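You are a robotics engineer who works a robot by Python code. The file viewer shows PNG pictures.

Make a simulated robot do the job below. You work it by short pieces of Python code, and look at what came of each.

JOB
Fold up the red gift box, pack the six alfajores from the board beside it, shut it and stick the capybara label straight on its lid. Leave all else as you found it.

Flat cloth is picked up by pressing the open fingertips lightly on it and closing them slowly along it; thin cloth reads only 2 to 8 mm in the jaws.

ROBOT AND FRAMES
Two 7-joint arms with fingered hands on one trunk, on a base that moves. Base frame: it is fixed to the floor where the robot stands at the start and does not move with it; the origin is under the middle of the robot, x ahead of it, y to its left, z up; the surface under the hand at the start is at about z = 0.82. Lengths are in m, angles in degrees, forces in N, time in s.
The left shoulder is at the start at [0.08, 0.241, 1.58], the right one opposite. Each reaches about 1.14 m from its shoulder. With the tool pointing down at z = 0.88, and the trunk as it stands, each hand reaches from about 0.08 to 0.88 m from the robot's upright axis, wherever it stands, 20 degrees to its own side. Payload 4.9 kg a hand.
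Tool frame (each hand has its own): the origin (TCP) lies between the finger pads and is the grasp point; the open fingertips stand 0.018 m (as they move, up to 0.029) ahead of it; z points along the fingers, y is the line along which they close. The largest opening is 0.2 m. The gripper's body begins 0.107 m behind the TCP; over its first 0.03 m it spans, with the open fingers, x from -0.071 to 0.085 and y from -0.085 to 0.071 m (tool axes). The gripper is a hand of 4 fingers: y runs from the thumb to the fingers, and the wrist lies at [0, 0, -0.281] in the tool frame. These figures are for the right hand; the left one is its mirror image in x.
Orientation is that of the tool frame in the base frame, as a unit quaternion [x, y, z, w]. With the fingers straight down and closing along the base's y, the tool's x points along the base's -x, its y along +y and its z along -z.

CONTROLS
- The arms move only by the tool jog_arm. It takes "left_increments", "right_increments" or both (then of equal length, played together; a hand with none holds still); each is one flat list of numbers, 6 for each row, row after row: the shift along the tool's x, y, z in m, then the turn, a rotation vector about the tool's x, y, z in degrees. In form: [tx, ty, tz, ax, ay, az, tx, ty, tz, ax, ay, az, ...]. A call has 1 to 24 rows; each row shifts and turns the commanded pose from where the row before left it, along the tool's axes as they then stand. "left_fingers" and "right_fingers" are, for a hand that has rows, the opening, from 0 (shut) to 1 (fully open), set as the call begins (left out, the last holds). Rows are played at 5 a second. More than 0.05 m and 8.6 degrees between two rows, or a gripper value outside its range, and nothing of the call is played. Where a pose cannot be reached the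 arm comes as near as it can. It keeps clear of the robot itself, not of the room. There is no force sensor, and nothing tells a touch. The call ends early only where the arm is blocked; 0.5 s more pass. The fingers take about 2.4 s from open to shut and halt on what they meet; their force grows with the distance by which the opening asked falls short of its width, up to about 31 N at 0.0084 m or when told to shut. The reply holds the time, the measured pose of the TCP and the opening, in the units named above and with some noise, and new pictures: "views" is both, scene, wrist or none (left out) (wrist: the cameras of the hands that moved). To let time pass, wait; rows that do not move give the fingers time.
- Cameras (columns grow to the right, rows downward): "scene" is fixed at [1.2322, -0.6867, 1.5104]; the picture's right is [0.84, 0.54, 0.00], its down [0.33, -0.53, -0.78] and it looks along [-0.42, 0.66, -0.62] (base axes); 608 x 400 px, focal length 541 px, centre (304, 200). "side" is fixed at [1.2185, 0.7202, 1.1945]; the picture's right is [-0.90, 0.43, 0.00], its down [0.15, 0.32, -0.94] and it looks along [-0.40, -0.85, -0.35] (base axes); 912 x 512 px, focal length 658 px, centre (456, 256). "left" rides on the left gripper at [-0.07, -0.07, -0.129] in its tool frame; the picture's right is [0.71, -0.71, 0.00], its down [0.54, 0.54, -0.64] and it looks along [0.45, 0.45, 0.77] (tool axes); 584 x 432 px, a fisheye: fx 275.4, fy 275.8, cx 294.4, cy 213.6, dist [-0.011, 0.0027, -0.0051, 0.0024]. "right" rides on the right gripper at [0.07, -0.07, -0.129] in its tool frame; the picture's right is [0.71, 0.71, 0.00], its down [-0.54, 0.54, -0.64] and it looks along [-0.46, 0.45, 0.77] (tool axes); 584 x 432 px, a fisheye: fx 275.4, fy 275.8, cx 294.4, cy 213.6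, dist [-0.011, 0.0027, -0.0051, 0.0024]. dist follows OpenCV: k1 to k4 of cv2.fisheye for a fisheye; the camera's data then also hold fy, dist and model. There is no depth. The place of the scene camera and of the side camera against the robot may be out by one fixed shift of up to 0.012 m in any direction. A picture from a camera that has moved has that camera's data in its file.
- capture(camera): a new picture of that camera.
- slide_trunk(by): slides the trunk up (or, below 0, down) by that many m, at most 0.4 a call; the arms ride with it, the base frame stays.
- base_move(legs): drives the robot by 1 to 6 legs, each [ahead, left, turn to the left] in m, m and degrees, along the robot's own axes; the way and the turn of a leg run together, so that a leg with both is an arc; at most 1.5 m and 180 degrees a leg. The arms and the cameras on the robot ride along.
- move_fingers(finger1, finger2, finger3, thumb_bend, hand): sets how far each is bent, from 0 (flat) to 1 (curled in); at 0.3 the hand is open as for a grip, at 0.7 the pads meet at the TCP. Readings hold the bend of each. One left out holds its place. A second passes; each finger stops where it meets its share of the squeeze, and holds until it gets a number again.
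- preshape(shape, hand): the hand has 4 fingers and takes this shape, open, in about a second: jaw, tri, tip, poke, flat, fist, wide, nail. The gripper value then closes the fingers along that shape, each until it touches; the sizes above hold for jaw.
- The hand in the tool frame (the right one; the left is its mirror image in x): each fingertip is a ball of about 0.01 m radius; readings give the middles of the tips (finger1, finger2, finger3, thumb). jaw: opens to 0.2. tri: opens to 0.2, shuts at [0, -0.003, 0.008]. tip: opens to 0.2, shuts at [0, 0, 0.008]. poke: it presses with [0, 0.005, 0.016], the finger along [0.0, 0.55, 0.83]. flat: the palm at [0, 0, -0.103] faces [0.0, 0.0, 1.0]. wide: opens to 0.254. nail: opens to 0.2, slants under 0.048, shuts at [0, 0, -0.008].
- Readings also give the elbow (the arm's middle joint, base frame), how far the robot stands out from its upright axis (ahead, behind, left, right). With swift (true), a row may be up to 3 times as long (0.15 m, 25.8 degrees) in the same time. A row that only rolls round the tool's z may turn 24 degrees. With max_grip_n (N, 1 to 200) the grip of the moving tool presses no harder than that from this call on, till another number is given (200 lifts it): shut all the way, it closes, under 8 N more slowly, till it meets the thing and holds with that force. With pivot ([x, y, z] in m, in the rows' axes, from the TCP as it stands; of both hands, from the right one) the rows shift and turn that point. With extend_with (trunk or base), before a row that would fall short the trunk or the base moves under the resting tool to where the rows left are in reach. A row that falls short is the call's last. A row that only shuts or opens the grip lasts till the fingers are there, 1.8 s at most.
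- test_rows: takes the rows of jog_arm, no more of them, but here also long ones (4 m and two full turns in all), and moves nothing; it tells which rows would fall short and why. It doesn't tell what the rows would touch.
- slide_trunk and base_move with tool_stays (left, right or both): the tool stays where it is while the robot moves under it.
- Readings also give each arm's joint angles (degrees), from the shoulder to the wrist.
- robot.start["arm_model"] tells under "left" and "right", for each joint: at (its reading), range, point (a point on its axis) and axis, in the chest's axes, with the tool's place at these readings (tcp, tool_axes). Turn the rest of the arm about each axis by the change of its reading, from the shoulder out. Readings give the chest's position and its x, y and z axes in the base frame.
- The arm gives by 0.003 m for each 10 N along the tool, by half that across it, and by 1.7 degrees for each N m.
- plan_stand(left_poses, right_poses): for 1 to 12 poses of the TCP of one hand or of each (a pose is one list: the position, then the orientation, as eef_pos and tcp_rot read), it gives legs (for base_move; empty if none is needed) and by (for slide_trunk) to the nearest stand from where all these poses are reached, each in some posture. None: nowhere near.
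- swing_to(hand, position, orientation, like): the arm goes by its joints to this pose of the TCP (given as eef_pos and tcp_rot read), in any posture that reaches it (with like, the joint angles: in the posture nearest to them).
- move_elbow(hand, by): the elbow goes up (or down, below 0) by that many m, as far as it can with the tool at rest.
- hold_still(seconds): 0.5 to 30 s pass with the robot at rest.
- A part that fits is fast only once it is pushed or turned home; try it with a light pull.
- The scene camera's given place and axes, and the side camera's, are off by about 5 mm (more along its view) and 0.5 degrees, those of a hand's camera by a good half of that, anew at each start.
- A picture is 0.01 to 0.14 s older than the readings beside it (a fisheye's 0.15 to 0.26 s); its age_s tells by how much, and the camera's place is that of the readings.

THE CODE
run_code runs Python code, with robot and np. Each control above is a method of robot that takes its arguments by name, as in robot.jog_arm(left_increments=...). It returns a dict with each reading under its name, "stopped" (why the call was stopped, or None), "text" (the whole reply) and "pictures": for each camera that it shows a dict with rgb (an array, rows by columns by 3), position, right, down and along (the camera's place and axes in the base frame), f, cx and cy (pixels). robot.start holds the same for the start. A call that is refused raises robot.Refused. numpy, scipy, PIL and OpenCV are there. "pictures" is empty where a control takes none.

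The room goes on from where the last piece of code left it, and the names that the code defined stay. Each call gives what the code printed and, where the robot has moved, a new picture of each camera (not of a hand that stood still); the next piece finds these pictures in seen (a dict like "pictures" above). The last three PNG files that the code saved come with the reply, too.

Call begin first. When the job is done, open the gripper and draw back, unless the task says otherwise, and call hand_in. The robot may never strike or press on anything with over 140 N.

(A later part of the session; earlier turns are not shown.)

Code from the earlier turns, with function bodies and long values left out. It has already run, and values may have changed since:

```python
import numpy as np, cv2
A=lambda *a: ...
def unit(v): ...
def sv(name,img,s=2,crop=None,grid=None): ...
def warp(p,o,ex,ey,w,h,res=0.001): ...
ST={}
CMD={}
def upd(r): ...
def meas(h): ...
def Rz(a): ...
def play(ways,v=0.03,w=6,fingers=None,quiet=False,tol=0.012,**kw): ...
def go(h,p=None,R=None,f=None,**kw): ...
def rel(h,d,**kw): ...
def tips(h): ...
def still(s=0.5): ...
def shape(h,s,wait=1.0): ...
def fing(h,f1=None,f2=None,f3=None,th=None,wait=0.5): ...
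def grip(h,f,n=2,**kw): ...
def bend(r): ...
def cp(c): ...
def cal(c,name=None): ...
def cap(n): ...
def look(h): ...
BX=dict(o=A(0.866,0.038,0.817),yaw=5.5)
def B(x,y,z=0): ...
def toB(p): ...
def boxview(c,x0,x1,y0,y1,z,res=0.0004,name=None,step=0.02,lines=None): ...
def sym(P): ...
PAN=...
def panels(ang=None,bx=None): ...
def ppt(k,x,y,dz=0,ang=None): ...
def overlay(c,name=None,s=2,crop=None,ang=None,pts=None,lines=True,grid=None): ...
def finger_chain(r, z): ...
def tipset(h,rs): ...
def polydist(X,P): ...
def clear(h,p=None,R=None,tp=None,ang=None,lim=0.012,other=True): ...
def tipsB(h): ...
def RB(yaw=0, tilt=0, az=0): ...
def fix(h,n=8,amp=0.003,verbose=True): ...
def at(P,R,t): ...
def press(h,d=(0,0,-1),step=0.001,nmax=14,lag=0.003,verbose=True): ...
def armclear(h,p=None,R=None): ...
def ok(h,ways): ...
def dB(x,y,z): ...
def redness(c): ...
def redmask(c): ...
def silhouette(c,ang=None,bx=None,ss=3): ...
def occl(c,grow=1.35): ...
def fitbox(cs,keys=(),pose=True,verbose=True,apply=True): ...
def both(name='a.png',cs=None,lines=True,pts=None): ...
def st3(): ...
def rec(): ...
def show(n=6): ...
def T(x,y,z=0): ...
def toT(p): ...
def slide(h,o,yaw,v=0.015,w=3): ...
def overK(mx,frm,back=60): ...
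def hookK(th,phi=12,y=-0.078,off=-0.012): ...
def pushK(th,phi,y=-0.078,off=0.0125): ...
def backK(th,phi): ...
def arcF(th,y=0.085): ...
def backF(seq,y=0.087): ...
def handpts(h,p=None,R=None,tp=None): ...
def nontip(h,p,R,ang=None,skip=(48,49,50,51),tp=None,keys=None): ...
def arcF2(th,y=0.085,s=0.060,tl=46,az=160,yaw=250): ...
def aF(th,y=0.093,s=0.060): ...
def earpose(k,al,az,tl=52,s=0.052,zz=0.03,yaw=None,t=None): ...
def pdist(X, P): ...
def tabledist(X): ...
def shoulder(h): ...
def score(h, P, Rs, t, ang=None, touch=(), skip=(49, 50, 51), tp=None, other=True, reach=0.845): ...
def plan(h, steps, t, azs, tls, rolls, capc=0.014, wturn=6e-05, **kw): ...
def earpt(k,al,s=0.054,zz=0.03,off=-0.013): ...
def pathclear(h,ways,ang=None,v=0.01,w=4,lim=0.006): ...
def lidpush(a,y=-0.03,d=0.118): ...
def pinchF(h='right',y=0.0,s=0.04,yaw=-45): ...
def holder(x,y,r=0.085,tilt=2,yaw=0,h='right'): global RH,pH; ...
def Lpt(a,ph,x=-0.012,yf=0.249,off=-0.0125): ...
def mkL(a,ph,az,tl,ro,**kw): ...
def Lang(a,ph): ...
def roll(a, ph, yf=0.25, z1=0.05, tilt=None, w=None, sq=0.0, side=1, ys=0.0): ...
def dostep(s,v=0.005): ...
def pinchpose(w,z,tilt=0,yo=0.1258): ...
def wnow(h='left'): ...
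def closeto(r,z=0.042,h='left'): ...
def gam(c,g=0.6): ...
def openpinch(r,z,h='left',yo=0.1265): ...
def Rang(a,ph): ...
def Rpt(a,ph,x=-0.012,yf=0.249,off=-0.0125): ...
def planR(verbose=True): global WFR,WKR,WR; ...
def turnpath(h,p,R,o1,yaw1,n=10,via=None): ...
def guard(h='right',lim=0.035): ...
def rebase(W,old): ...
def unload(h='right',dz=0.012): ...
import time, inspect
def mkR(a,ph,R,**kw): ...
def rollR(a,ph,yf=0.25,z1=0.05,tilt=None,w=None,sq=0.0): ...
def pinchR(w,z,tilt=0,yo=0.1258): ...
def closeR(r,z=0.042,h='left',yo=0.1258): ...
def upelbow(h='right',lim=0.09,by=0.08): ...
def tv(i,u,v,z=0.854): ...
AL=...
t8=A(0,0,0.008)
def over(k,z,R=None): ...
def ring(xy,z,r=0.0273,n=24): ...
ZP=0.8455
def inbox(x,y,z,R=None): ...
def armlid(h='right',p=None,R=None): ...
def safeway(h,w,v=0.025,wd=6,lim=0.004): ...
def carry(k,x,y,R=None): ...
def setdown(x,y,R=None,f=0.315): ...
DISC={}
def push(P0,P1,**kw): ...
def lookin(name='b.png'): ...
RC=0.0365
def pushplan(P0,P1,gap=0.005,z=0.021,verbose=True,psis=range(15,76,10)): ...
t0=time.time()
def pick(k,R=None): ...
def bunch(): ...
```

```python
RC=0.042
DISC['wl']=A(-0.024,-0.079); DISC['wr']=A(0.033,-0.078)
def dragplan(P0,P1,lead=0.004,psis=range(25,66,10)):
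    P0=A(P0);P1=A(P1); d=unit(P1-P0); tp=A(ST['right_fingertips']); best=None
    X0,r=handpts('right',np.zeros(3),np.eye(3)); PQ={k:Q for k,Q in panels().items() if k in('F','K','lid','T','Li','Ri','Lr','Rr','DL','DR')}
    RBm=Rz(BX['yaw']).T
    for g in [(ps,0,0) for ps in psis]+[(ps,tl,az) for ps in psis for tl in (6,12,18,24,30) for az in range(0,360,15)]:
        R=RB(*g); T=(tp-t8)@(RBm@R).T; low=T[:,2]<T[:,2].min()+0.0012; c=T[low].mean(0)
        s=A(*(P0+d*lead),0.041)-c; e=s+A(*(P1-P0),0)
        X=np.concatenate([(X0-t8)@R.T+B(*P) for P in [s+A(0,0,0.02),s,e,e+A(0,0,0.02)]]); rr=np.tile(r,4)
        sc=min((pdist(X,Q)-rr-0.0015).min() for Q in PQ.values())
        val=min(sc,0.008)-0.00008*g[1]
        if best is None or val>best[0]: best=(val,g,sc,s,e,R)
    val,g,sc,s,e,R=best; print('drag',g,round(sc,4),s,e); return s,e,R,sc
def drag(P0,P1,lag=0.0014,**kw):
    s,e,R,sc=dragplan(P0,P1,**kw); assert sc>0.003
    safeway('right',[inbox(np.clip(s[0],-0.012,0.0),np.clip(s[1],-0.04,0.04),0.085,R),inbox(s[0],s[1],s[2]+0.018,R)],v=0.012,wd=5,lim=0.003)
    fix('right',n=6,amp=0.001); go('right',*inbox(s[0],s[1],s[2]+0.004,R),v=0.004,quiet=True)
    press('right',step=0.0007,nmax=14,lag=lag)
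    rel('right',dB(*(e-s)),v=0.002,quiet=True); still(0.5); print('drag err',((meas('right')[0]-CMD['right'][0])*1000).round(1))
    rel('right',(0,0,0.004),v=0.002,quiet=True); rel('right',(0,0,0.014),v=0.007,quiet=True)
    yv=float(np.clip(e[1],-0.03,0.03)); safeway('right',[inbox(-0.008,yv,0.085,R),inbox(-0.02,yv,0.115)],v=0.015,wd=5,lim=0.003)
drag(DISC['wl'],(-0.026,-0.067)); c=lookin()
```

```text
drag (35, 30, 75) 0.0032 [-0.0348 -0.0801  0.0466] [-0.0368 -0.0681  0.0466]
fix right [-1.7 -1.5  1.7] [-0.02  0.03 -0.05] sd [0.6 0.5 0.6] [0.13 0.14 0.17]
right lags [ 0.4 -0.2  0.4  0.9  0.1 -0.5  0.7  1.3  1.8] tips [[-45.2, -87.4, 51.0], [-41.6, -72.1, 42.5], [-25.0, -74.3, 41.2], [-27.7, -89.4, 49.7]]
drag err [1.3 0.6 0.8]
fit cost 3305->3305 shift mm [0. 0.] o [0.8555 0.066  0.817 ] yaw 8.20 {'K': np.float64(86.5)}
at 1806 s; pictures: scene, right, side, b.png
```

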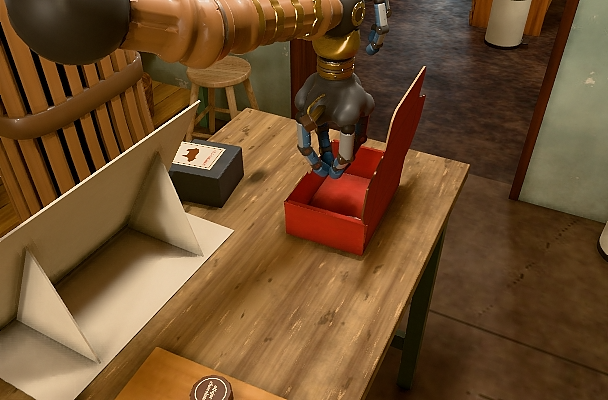

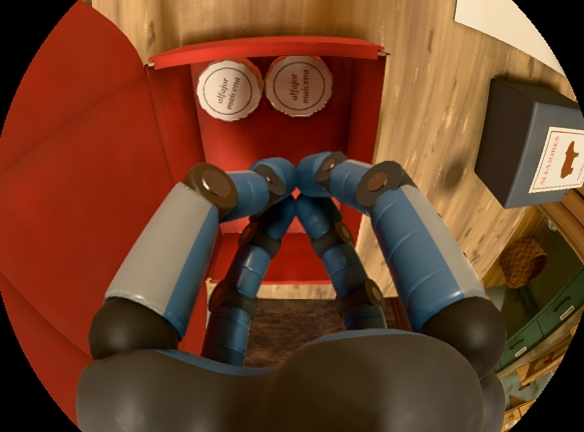

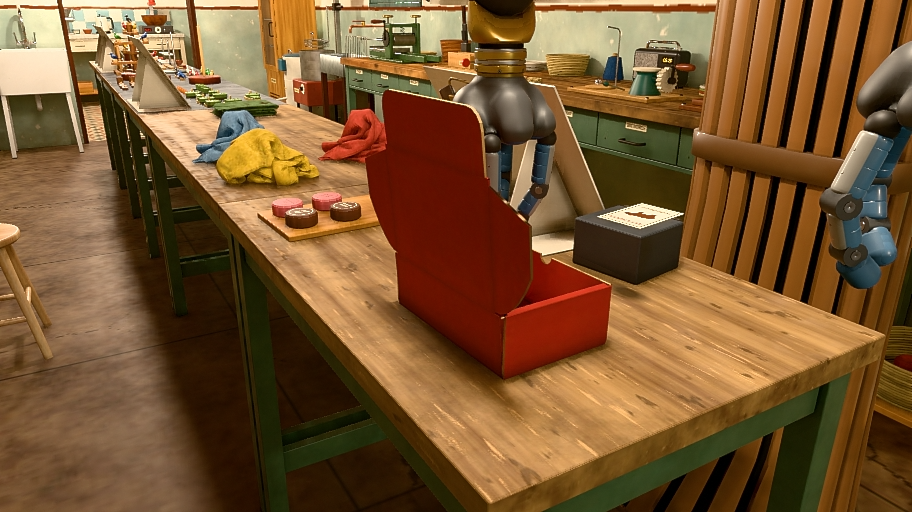

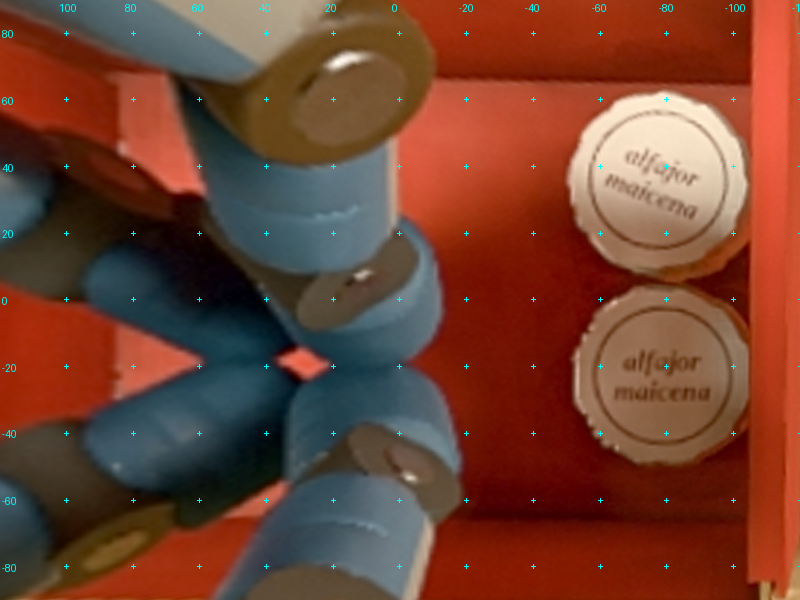

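```python
s,e,R,sc=dragplan((-0.020,-0.079),(-0.022,-0.067),lead=0.009)
safeway('right',[inbox(np.clip(s[0],-0.012,0.0),np.clip(s[1],-0.04,0.04),0.085,R),inbox(s[0],s[1],s[2]+0.018,R)],v=0.012,wd=5,lim=0.003)
fix('right',n=8,amp=0.001); go('right',*inbox(s[0],s[1],s[2]+0.003,R),v=0.004,quiet=True)
press('right',step=0.0007,nmax=16,lag=0.0024); print(clear('right',lim=0.008))
c=cal(look('right')); overlay(gam(c,0.75),'c.png',2,lines=False)
```

```text
drag (35, 30, 75) 0.006 [-0.0314 -0.0759  0.0471] [-0.0334 -0.0639  0.0471]
fix right [-0.1 -0.5 -0. ] [-0.04 -0.01 -0.01] sd [0.6 0.9 0.5] [0.13 0.11 0.09]
right lags [ 0.8  1.5 -0.   0.7 -0.7 -0.4  0.8  1.   1.9  2.1  2.6] tips [[-42.7, -82.9, 50.0], [-40.0, -68.2, 41.4], [-23.0, -71.0, 40.5], [-25.7, -85.3, 47.9]]
{}
at 1829 s; pictures: scene, right, side, c.png
```

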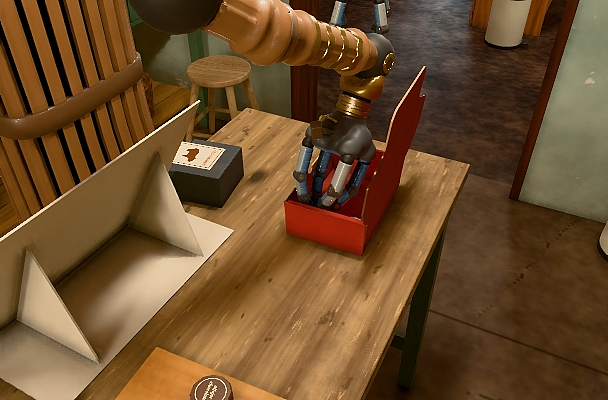

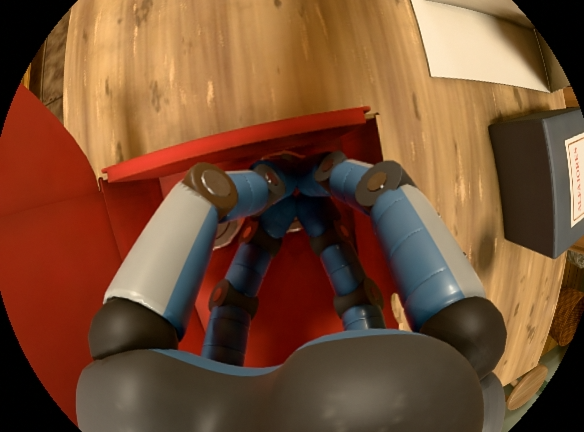

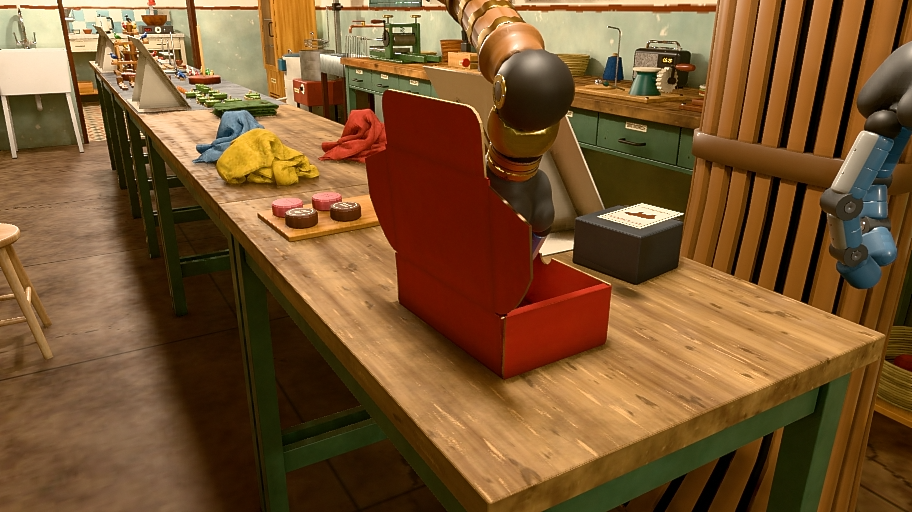

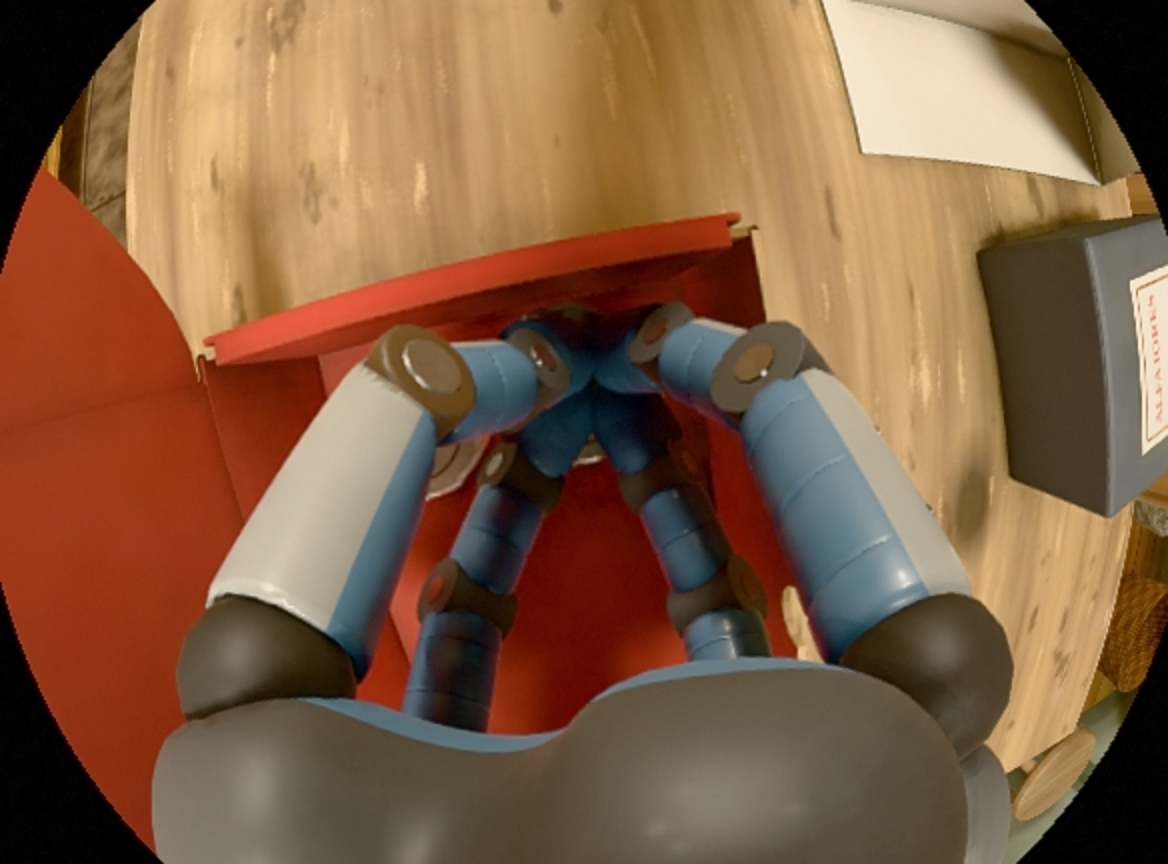

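```python
rel('right',dB(-0.001,0.013,0),v=0.002,quiet=True); still(0.5); print('drag err',((meas('right')[0]-CMD['right'][0])*1000).round(1),tipsB('right').round(1).tolist())
c=cal(look('right')); overlay(gam(c,0.75),'c.png',2,lines=False)
rel('right',(0,0,0.005),v=0.002,quiet=True); rel('right',(0,0,0.014),v=0.007,quiet=True)
safeway('right',[inbox(-0.008,-0.03,0.085,R),inbox(-0.02,-0.03,0.115)],v=0.015,wd=5,lim=0.003); c=lookin()
```

```text
drag err [-0.3 -0.2  3. ] [[-43.7, -70.0, 50.4], [-40.1, -54.6, 41.8], [-23.9, -58.3, 40.9], [-26.6, -72.5, 48.4]]
fit cost 3278->3231 shift mm [0.5 1. ] o [0.856 0.067 0.817] yaw 8.20 {'K': np.float64(86.5)}
at 1838 s; pictures: scene, right, side, c.png, b.png
```

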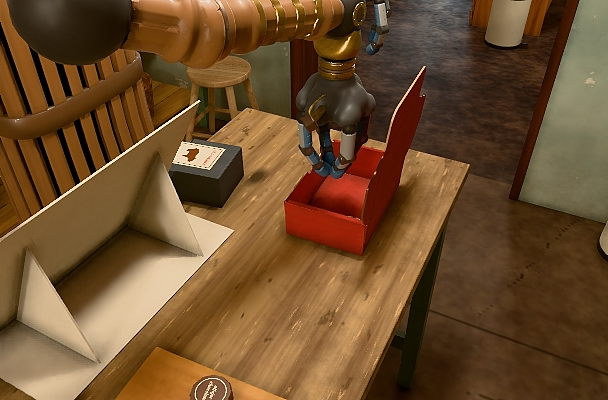

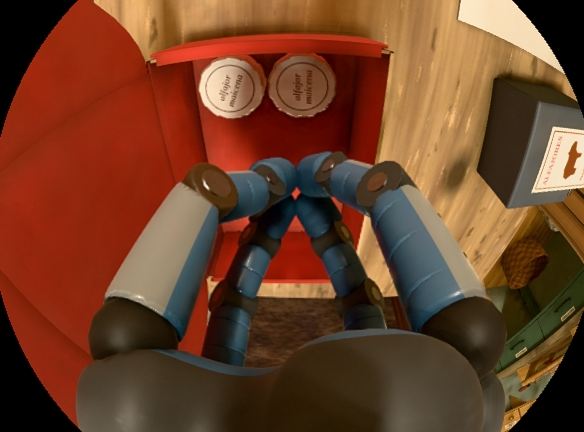

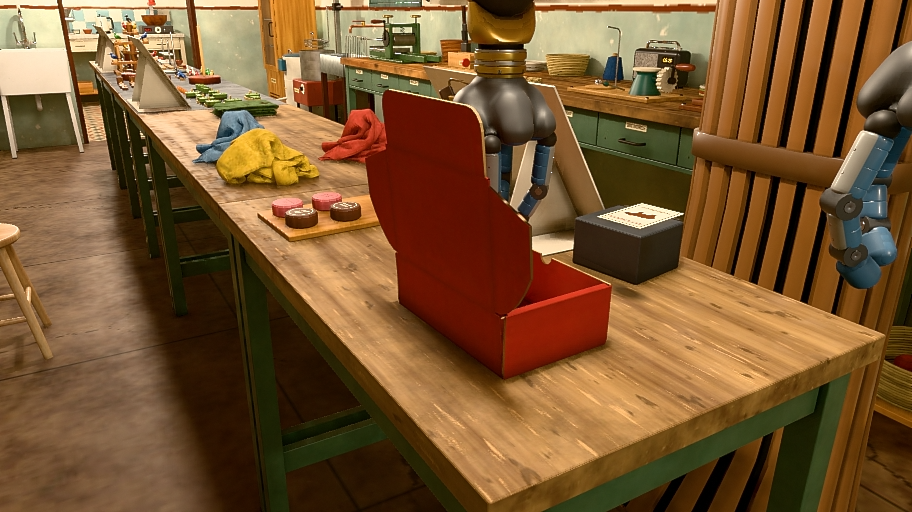

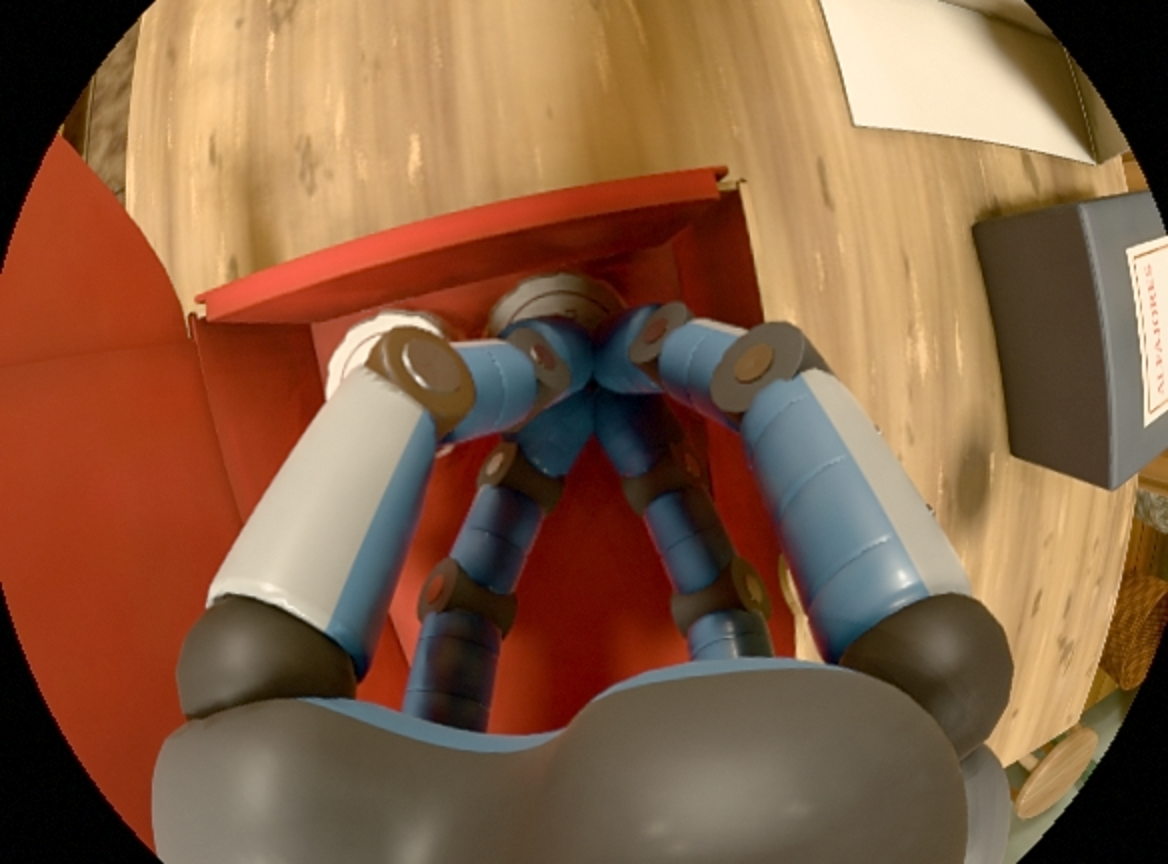

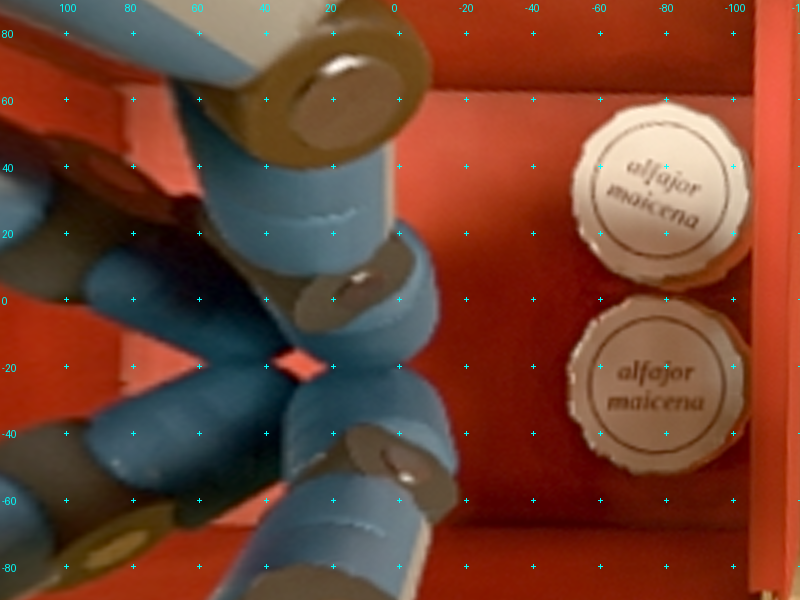

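```python
R0=RB(0,0,0)
safeway('right',[inbox(-0.02,0.0,0.125,R0)],v=0.015,wd=5)
grip('right',0.02,n=2,max_grip_n=200); fing('right',f1=bend(0.013),f2=bend(0.013),f3=bend(0.013),th=bend(0.10),wait=1.5); tp=A(ST['right_fingertips']); print(tp)
tT=A(0,tp[3][1],tp[3][2])
def thumbat(x,y,z,R=None):
    R=R0 if R is None else R; return at(B(x,y,z),R,tT),R
print(pathclear('right',[thumbat(0.003,-0.088,0.10),thumbat(0.003,-0.088,0.05),thumbat(0.003,-0.095,0.047),thumbat(0.003,-0.095,0.032)],lim=0.012))
safeway('right',[thumbat(0.003,-0.088,0.10)],v=0.012); fix('right',n=6,amp=0.0015)
go('right',*thumbat(0.003,-0.089,0.05),v=0.008,quiet=True); go('right',*thumbat(0.003,-0.094,0.047),v=0.002,quiet=True); guard()
c=cal(look('right')); overlay(gam(c,0.7),'c.png',2,lines=False,pts=[tips('right')[3]]); print(tipsB('right').round(1).tolist())
boxview(gam(c,0.7),-0.09,0.09,-0.12,0.12,0.0265,res=0.0003,name='b.png')
```

```text
[[ 0.0139 -0.0002  0.0085]
 [-0.0001  0.0145  0.0079]
 [-0.0138 -0.0008  0.0083]
 [ 0.0005 -0.1033  0.0081]]
{'Rr': (1.7, 9, 12), 'Ri': (-0.4, 9, 12), 'KR': (7.2, 11, 12), 'R': (5.6, 9, 12), 'FR': (10.6, 11, 12), 'lid': (11.7, 11, 12)}
fix right [0.5 2.  1. ] [ 0.17 -0.03  0.1 ] sd [0.4 0.4 0.7] [0.15 0.13 0.18]
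[[-10.9, 8.5, 47.2], [3.1, 23.2, 47.8], [16.8, 7.9, 47.4], [2.6, -94.6, 47.6]]
at 1855 s; pictures: scene, right, side, c.png, b.png
```

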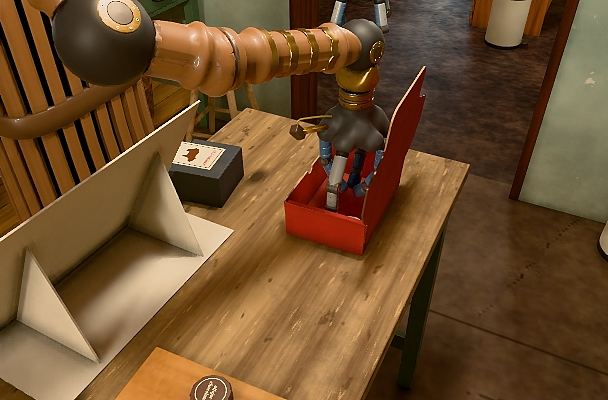

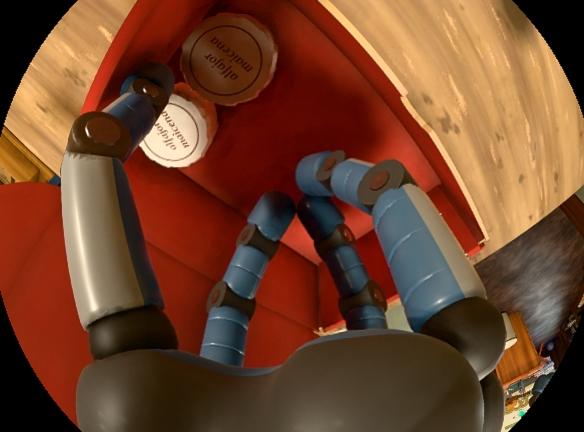

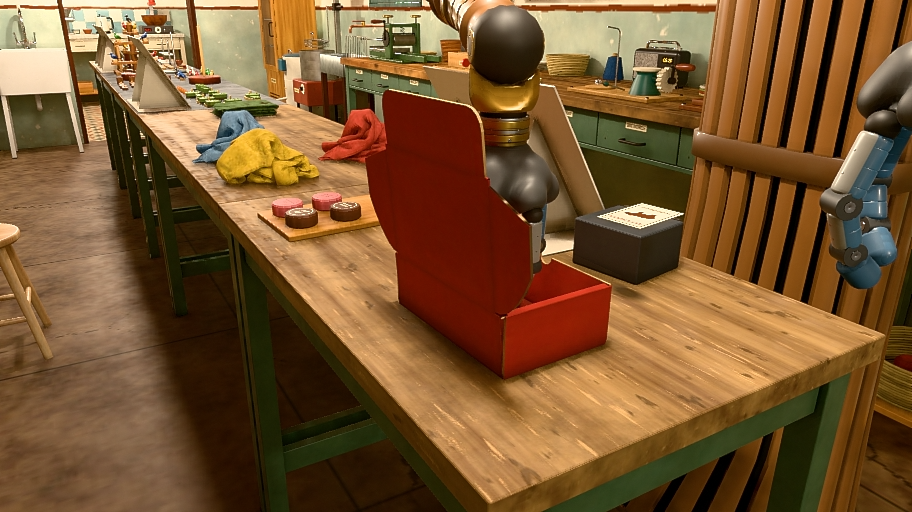

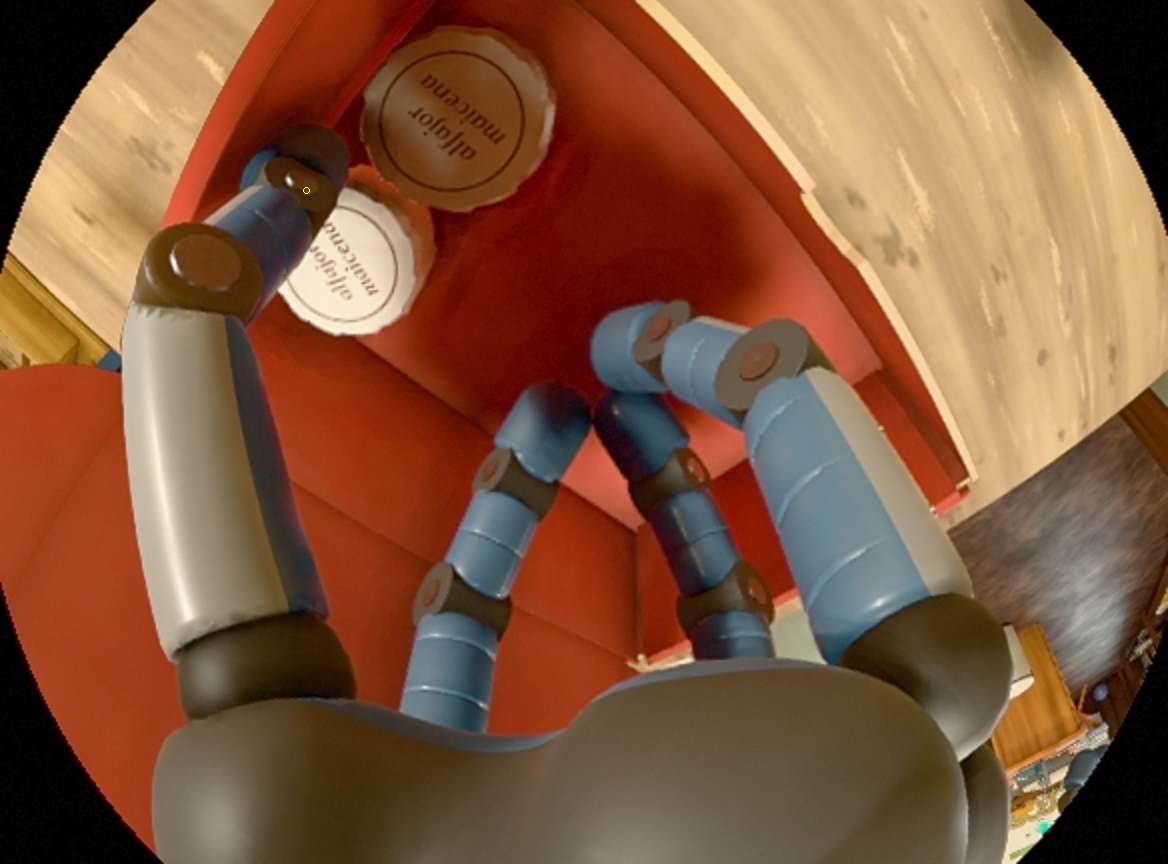

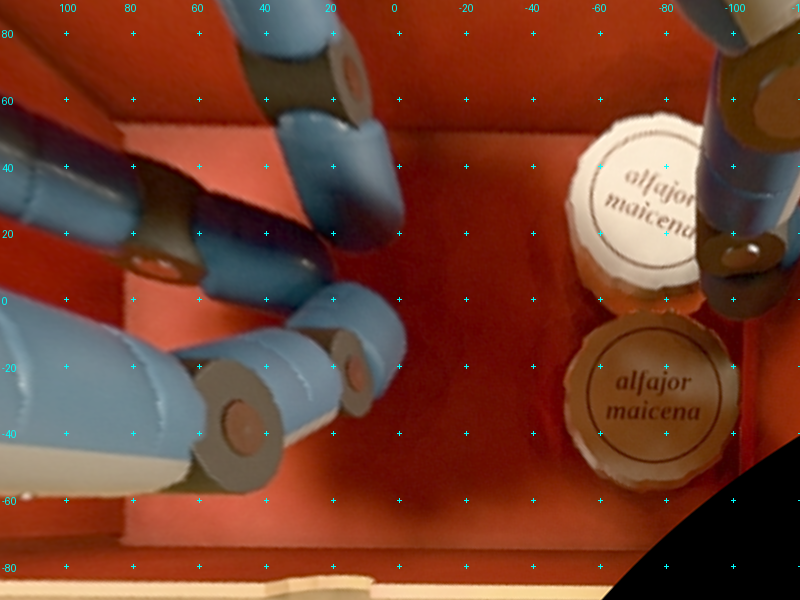

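```python
go('right',*thumbat(0.003,-0.0945,0.042),v=0.002,quiet=True)
press('right',step=0.001,nmax=14,lag=0.0022)
rel('right',dB(0,0.011,0),v=0.0015,quiet=True); still(0.5); print('drag err',((meas('right')[0]-CMD['right'][0])*1000).round(1),tipsB('right').round(1).tolist())
rel('right',(0,0,0.006),v=0.002,quiet=True); rel('right',(0,0,0.014),v=0.007,quiet=True)
cs=[cap('scene'),cap('side')]; fitbox(cs,['K'])
c=cal(look('right')); boxview(gam(c,0.7),-0.09,0.09,-0.12,0.12,0.0265,res=0.0003,name='b.png')
```

```text
right lags [ 0.4 -0.4  0.7  0.3 -0.7  1.3  0.1 -0.1 -0.1 -1.6 -0.4  0.1 -0.3 -0.5] tips [[-9.5, 7.2, 27.1], [4.5, 21.9, 27.7], [18.2, 6.7, 27.3], [5.0, -96.6, 27.0]]
drag err [-0.  -0.1 -0.1] [[-11.0, 19.5, 27.5], [3.0, 34.2, 28.1], [16.7, 18.9, 27.7], [2.9, -83.4, 27.9]]
fit cost 3314->3096 shift mm [ 0.5 -2. ] o [0.8565 0.065  0.817 ] yaw 8.20 {'K': np.float64(86.5)}
at 1876 s; pictures: scene, right, side, b.png
```

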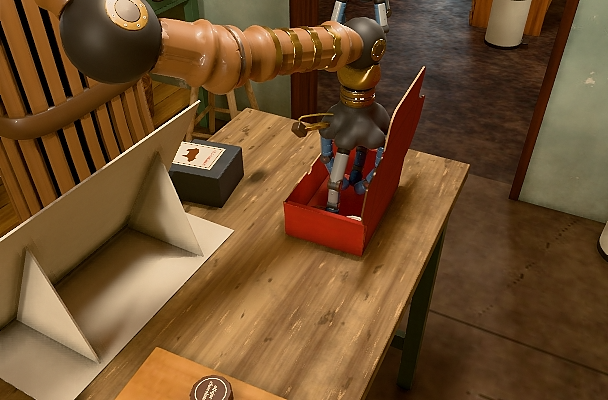

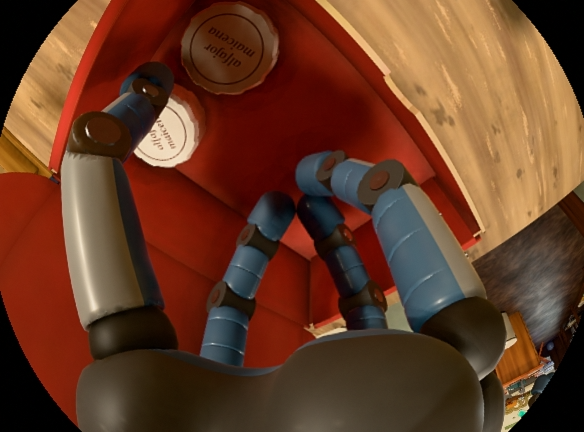

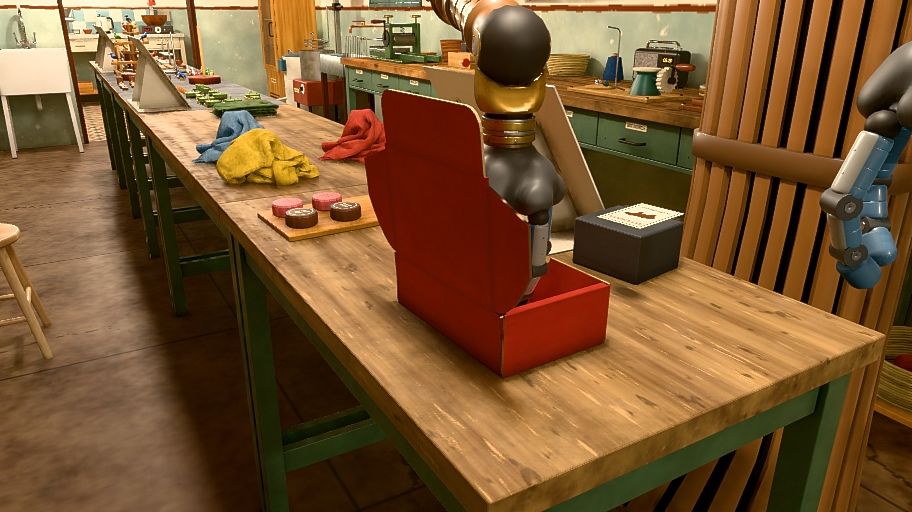

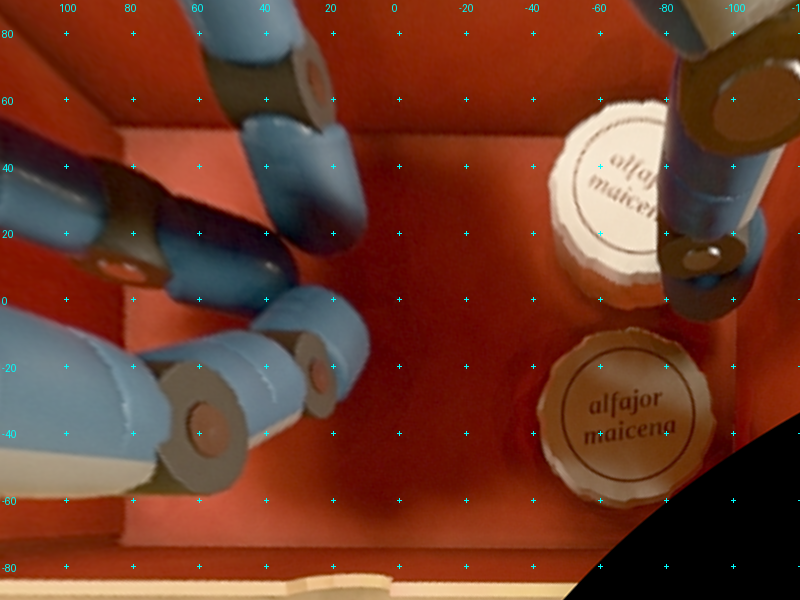

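```python
DISC['wl']=A(-0.0315,-0.068); DISC['wr']=A(0.037,-0.072)
from scipy.ndimage import map_coordinates, gaussian_filter
def ringfind(c,guess,win=0.018,z=0.0265,r0=0.0203):
    res=0.0003; h=win+0.03; Rm=Rz(BX['yaw'])
    img=warp(c,B(guess[0]-h,guess[1]-h,z),Rm[:,0],Rm[:,1],2*h,2*h,res).astype(np.float32); I=gaussian_filter(np.log(img[...,1]+12),1.0)
    g=np.arange(-win,win+1e-9,0.0006); cx,cy=np.meshgrid(g,g); an=np.arange(48)*2*np.pi/48; best=None
    for rr in (r0-0.0006,r0,r0+0.0006):
        def s(r): return map_coordinates(I,[(cy[...,None]+h+r*np.sin(an))/res,(cx[...,None]+h+r*np.cos(an))/res],order=1)
        a,b,m=s(rr-0.002),s(rr+0.002),s(rr)
        D=np.maximum(np.clip(np.minimum(a,b)-m,0,0.12).mean(-1),np.clip(m-np.maximum(a,b),0,0.12).mean(-1)); i=np.unravel_index(D.argmax(),D.shape)
        if best is None or D[i]>best[1]: best=(A(guess[0]+cx[i],guess[1]+cy[i]),float(D[i]),rr)
    return best
print(ringfind(c,DISC['wl']),ringfind(c,DISC['wr']))
safeway('right',[thumbat(0.0,-0.084,0.11)],v=0.012)
safeway('right',[inbox(-0.03,0.0,0.135,R0)],v=0.012)
shape('right','jaw',wait=0); grip('right',0.1,n=3,max_grip_n=6); still(1.5)
pick('p1'); carry('p1',0.004,0.033); fix('right',n=4,amp=0.002,verbose=False); setdown(0.004,0.033)
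c=lookin(); print(ringfind(c,(0.004,0.033)))
```

```text
(array([-0.0345, -0.0686]), 0.11999999731779099, 0.0197) (array([ 0.0346, -0.0714]), 0.07921833544969559, 0.0197)
p1 gap 0.0517 0.0517 [[0.0319, 0.0003, 0.0079], [-0.0008, 0.0359, 0.0082], [-0.0386, 0.0001, 0.0075], [0.0005, -0.0349, 0.0079]]
[0.402, 0.221, 0.125, 0.04]
down err [ 1.8 -0.5  0.9] [[-17.1, 10.0, 19.5], [-18.9, 57.7, 20.4], [33.3, 60.0, 19.7], [30.9, 7.5, 19.0]]
gap 0.0632
fit cost 4486->3278 shift mm [2.5 1.5] o [0.859  0.0665 0.817 ] yaw 7.15 {'K': np.float64(86.0)}
(array([0.004 , 0.0312]), 0.08548053354024887, 0.0203)
at 1935 s; pictures: scene, right, side, c.png, b.png
```

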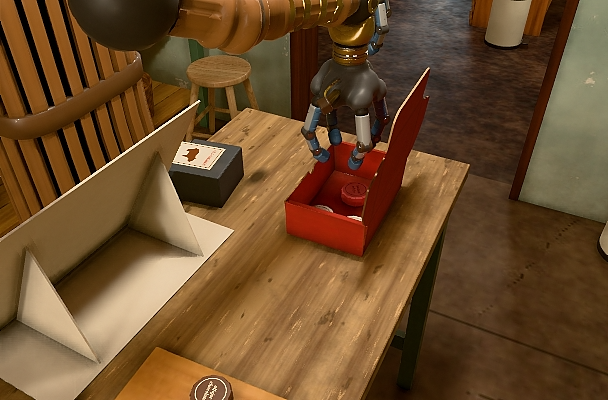

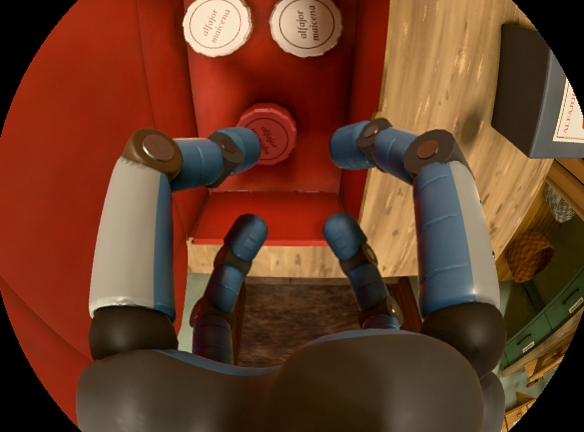

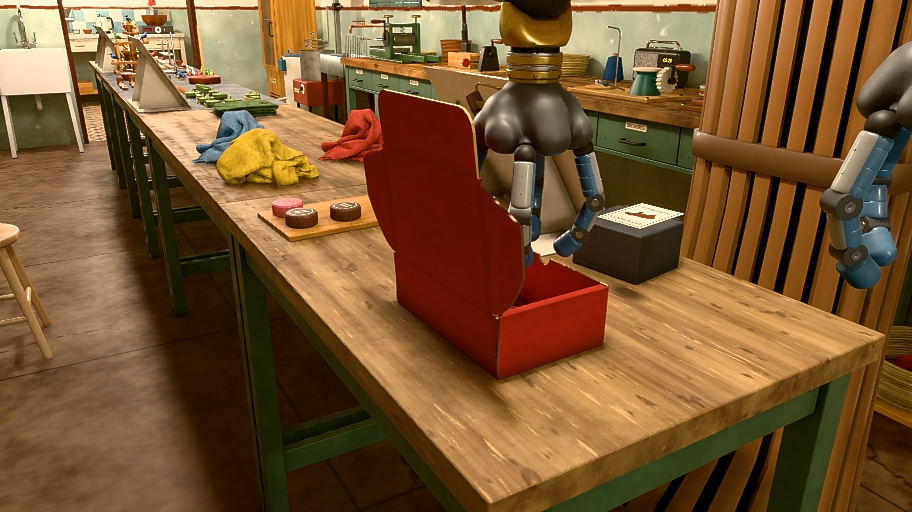

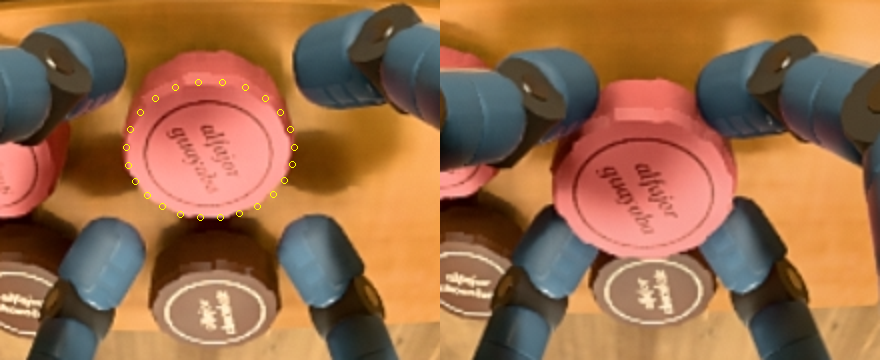

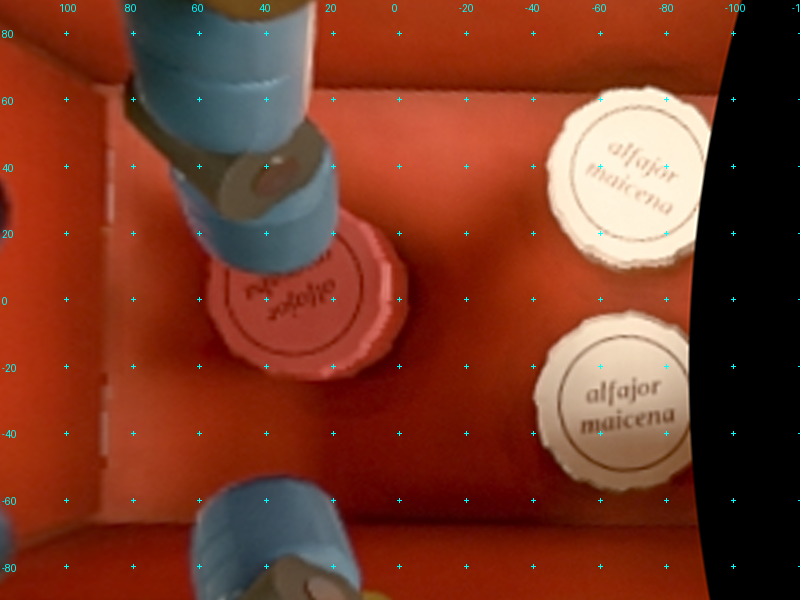

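```python
DISC['p1']=A(0.004,0.032)
def stickshape():
    fing('right',f1=bend(0.012),f2=bend(0.012),f3=bend(0.012),th=0.05,wait=1.5)
    global tS
    tp=A(ST['right_fingertips']); tS=A(0,tp[3][1],tp[3][2]); print(tp[3])
def stickat(x,y,z,R): return at(B(x,y,z),R,tS),R
def stickplan(s,e):
    X0,r=handpts('right',np.zeros(3),np.eye(3)); PQ={k:Q for k,Q in panels().items() if k in('F','K','lid','T','Li','Ri','Lr','Rr','DL','DR')}
    G=[(az,tl,ro) for az in range(225,301,15) for tl in (34,40,46,52) for ro in (-30,-15,0,15,30)]; Rs=np.array([RB(az+90+ro,tl,az) for az,tl,ro in G]); sc=np.ones(len(G))
    for P in [B(*s,0.10),B(*s,0.06),B(*s,0.021),B(*e,0.021),B(*e,0.06),B(*e,0.10)]:
        X=np.einsum('nij,mj->nmi',Rs,X0-tS)+P
        for Q in PQ.values(): sc=np.minimum(sc,(pdist(X,Q)-r-0.0015).min(1))
    i=int(np.argmax(np.minimum(sc,0.014)-np.array([0.00015*abs(tl-38)+0.0001*abs(ro)+0.00002*abs(az-270) for az,tl,ro in G])))
    print('stick',G[i],round(sc[i],4)); return Rs[i],sc[i]
RS=0.0365
def stickpush(k,P1,step=0.018,zs=0.0205):
    P0=DISC[k]; P1=A(P1); d=unit(P1-P0); s=P0-d*(RS+0.005); e=P1-d*RS
    print('start',s,'others',{j:round(float(np.linalg.norm(s-v)-RS),4) for j,v in DISC.items() if j!=k})
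    R,sc=stickplan(s,e); assert sc>0.005
    safeway('right',[stickat(min(s[0],-0.01),s[1],0.115,R),stickat(*s,0.10,R)],v=0.015,wd=5); fix('right',n=4,amp=0.002,verbose=False)
    go('right',*stickat(*s,0.045,R),v=0.012,quiet=True); guard()
    c=cal(look('right')); m0,q,_=ringfind(c,P0,win=0.01); print('seen',m0,round(q,3))
    bias=P0-m0 if np.linalg.norm(P0-m0)<0.006 and q>0.04 else A(0,0)
    go('right',*stickat(*s,zs,R),v=0.006,quiet=True); P=P0.copy(); guard()
    for i in range(6):
        rem=np.linalg.norm(P1-P); d=unit(P1-P)
        if rem<0.004: break
        st=min(step,rem) if rem>step+0.005 or rem<step else rem
        play({'right':[stickat(*(P-d*(RS+0.001)),zs,R),stickat(*(P+d*(st-RS)),zs,R)]},v=0.003,quiet=True)
        c=cal(look('right')); m,q,_=ringfind(c,P+d*st-bias,win=0.012); Pn=m+bias if q>0.04 else P+d*st; print('step',Pn,round(q,3),'tip',(tipsB('right')[3]).round(1)); P=Pn
        if (P1-P)@d<0.003: break
    DISC[k]=P; t=toB(CMD['right'][0]+CMD['right'][1]@tS)[:2]-d*0.004
    play({'right':[stickat(*t,zs+0.002,R),stickat(*t,0.05,R)]},v=0.006,quiet=True)
    c=cal(look('right')); boxview(gam(c,0.7),-0.09,0.09,-0.12,0.12,0.0265,res=0.0003,name='b.png')
    safeway('right',[stickat(*t,0.10,R),stickat(-0.025,t[1],0.125,R)],v=0.015)
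safeway('right',[inbox(-0.035,0.06,0.16,RB(0,20,270))],v=0.015,wd=5)
stickshape(); stickpush('p1',(0.039,0.065))
cs=[cap('scene'),cap('side')]; fitbox(cs,['K'])
```

```text
[-0.0007 -0.0949  0.0068]
start [-0.0262  0.0035] others {'wl': 0.0352, 'wr': 0.062}
stick (285, 52, 15) 0.0037
Traceback (most recent call last):
  File "code180", line 37, in <module>
    stickshape(); stickpush('p1',(0.039,0.065))
                  ~~~~~~~~~^^^^^^^^^^^^^^^^^^^^
  File "code180", line 19, in stickpush
    R,sc=stickplan(s,e); assert sc>0.005
                                ^^^^^^^^
AssertionError
at 1940 s; pictures: scene, right, side
```

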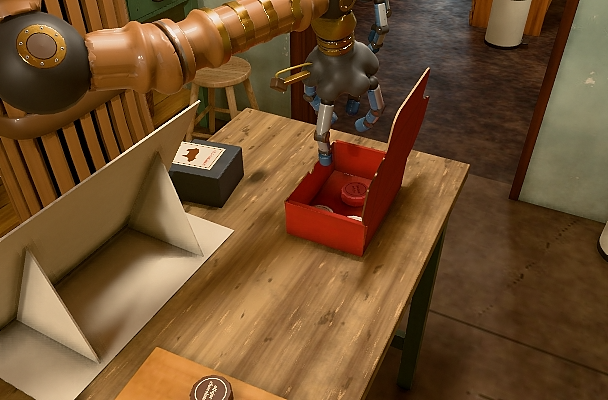

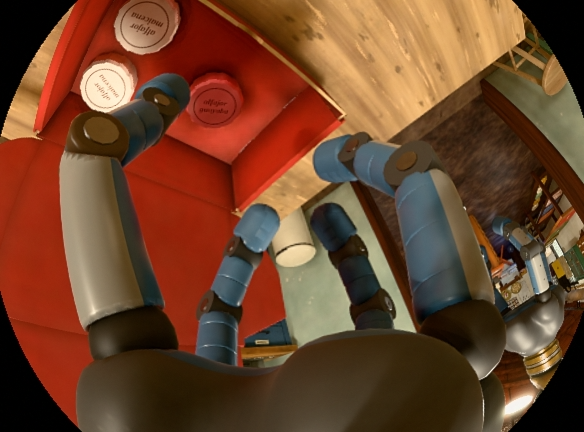

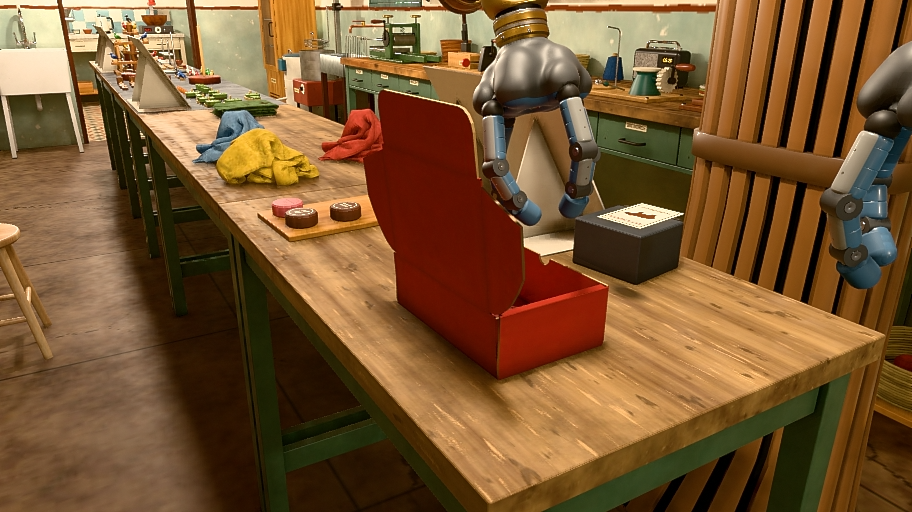

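```python
def stickshape():
    global tS
    upd(robot.jog_arm(right_increments=[0.]*6,max_grip_n=200))
    fing('right',f1=bend(0.012),f2=bend(0.012),f3=bend(0.012),th=0.05,wait=2.0)
    tp=A(ST['right_fingertips']); tS=A(0,tp[3][1],tp[3][2]); print(tp.tolist())
stickshape(); stickpush('p1',(0.039,0.065))
cs=[cap('scene'),cap('side')]; fitbox(cs,['K'])
```

```text
[[0.0133, -0.0002, 0.0088], [0.0009, 0.0118, 0.0096], [-0.0137, -0.0002, 0.0076], [0.0006, -0.1493, -0.0174]]
start [-0.0262  0.0035] others {'wl': 0.0352, 'wr': 0.062}
stick (285, 46, 0) 0.0164
seen [-0.0018  0.0346] 0.052
step [0.0117 0.0467] 0.054 tip [-8.7 19.3 22. ]
step [0.0237 0.058 ] 0.058 tip [-2.6 39.4 21.3]
step [0.0354 0.062 ] 0.06 tip [ 6.6 50.4 20.7]
step [0.0372 0.062 ] 0.061 tip [12.  43.1 21.3]
fit cost 3670->3539 shift mm [1. 1.] o [0.86   0.0675 0.817 ] yaw 6.85 {'K': np.float64(86.0)}
at 1969 s; pictures: scene, right, side, b.png
```

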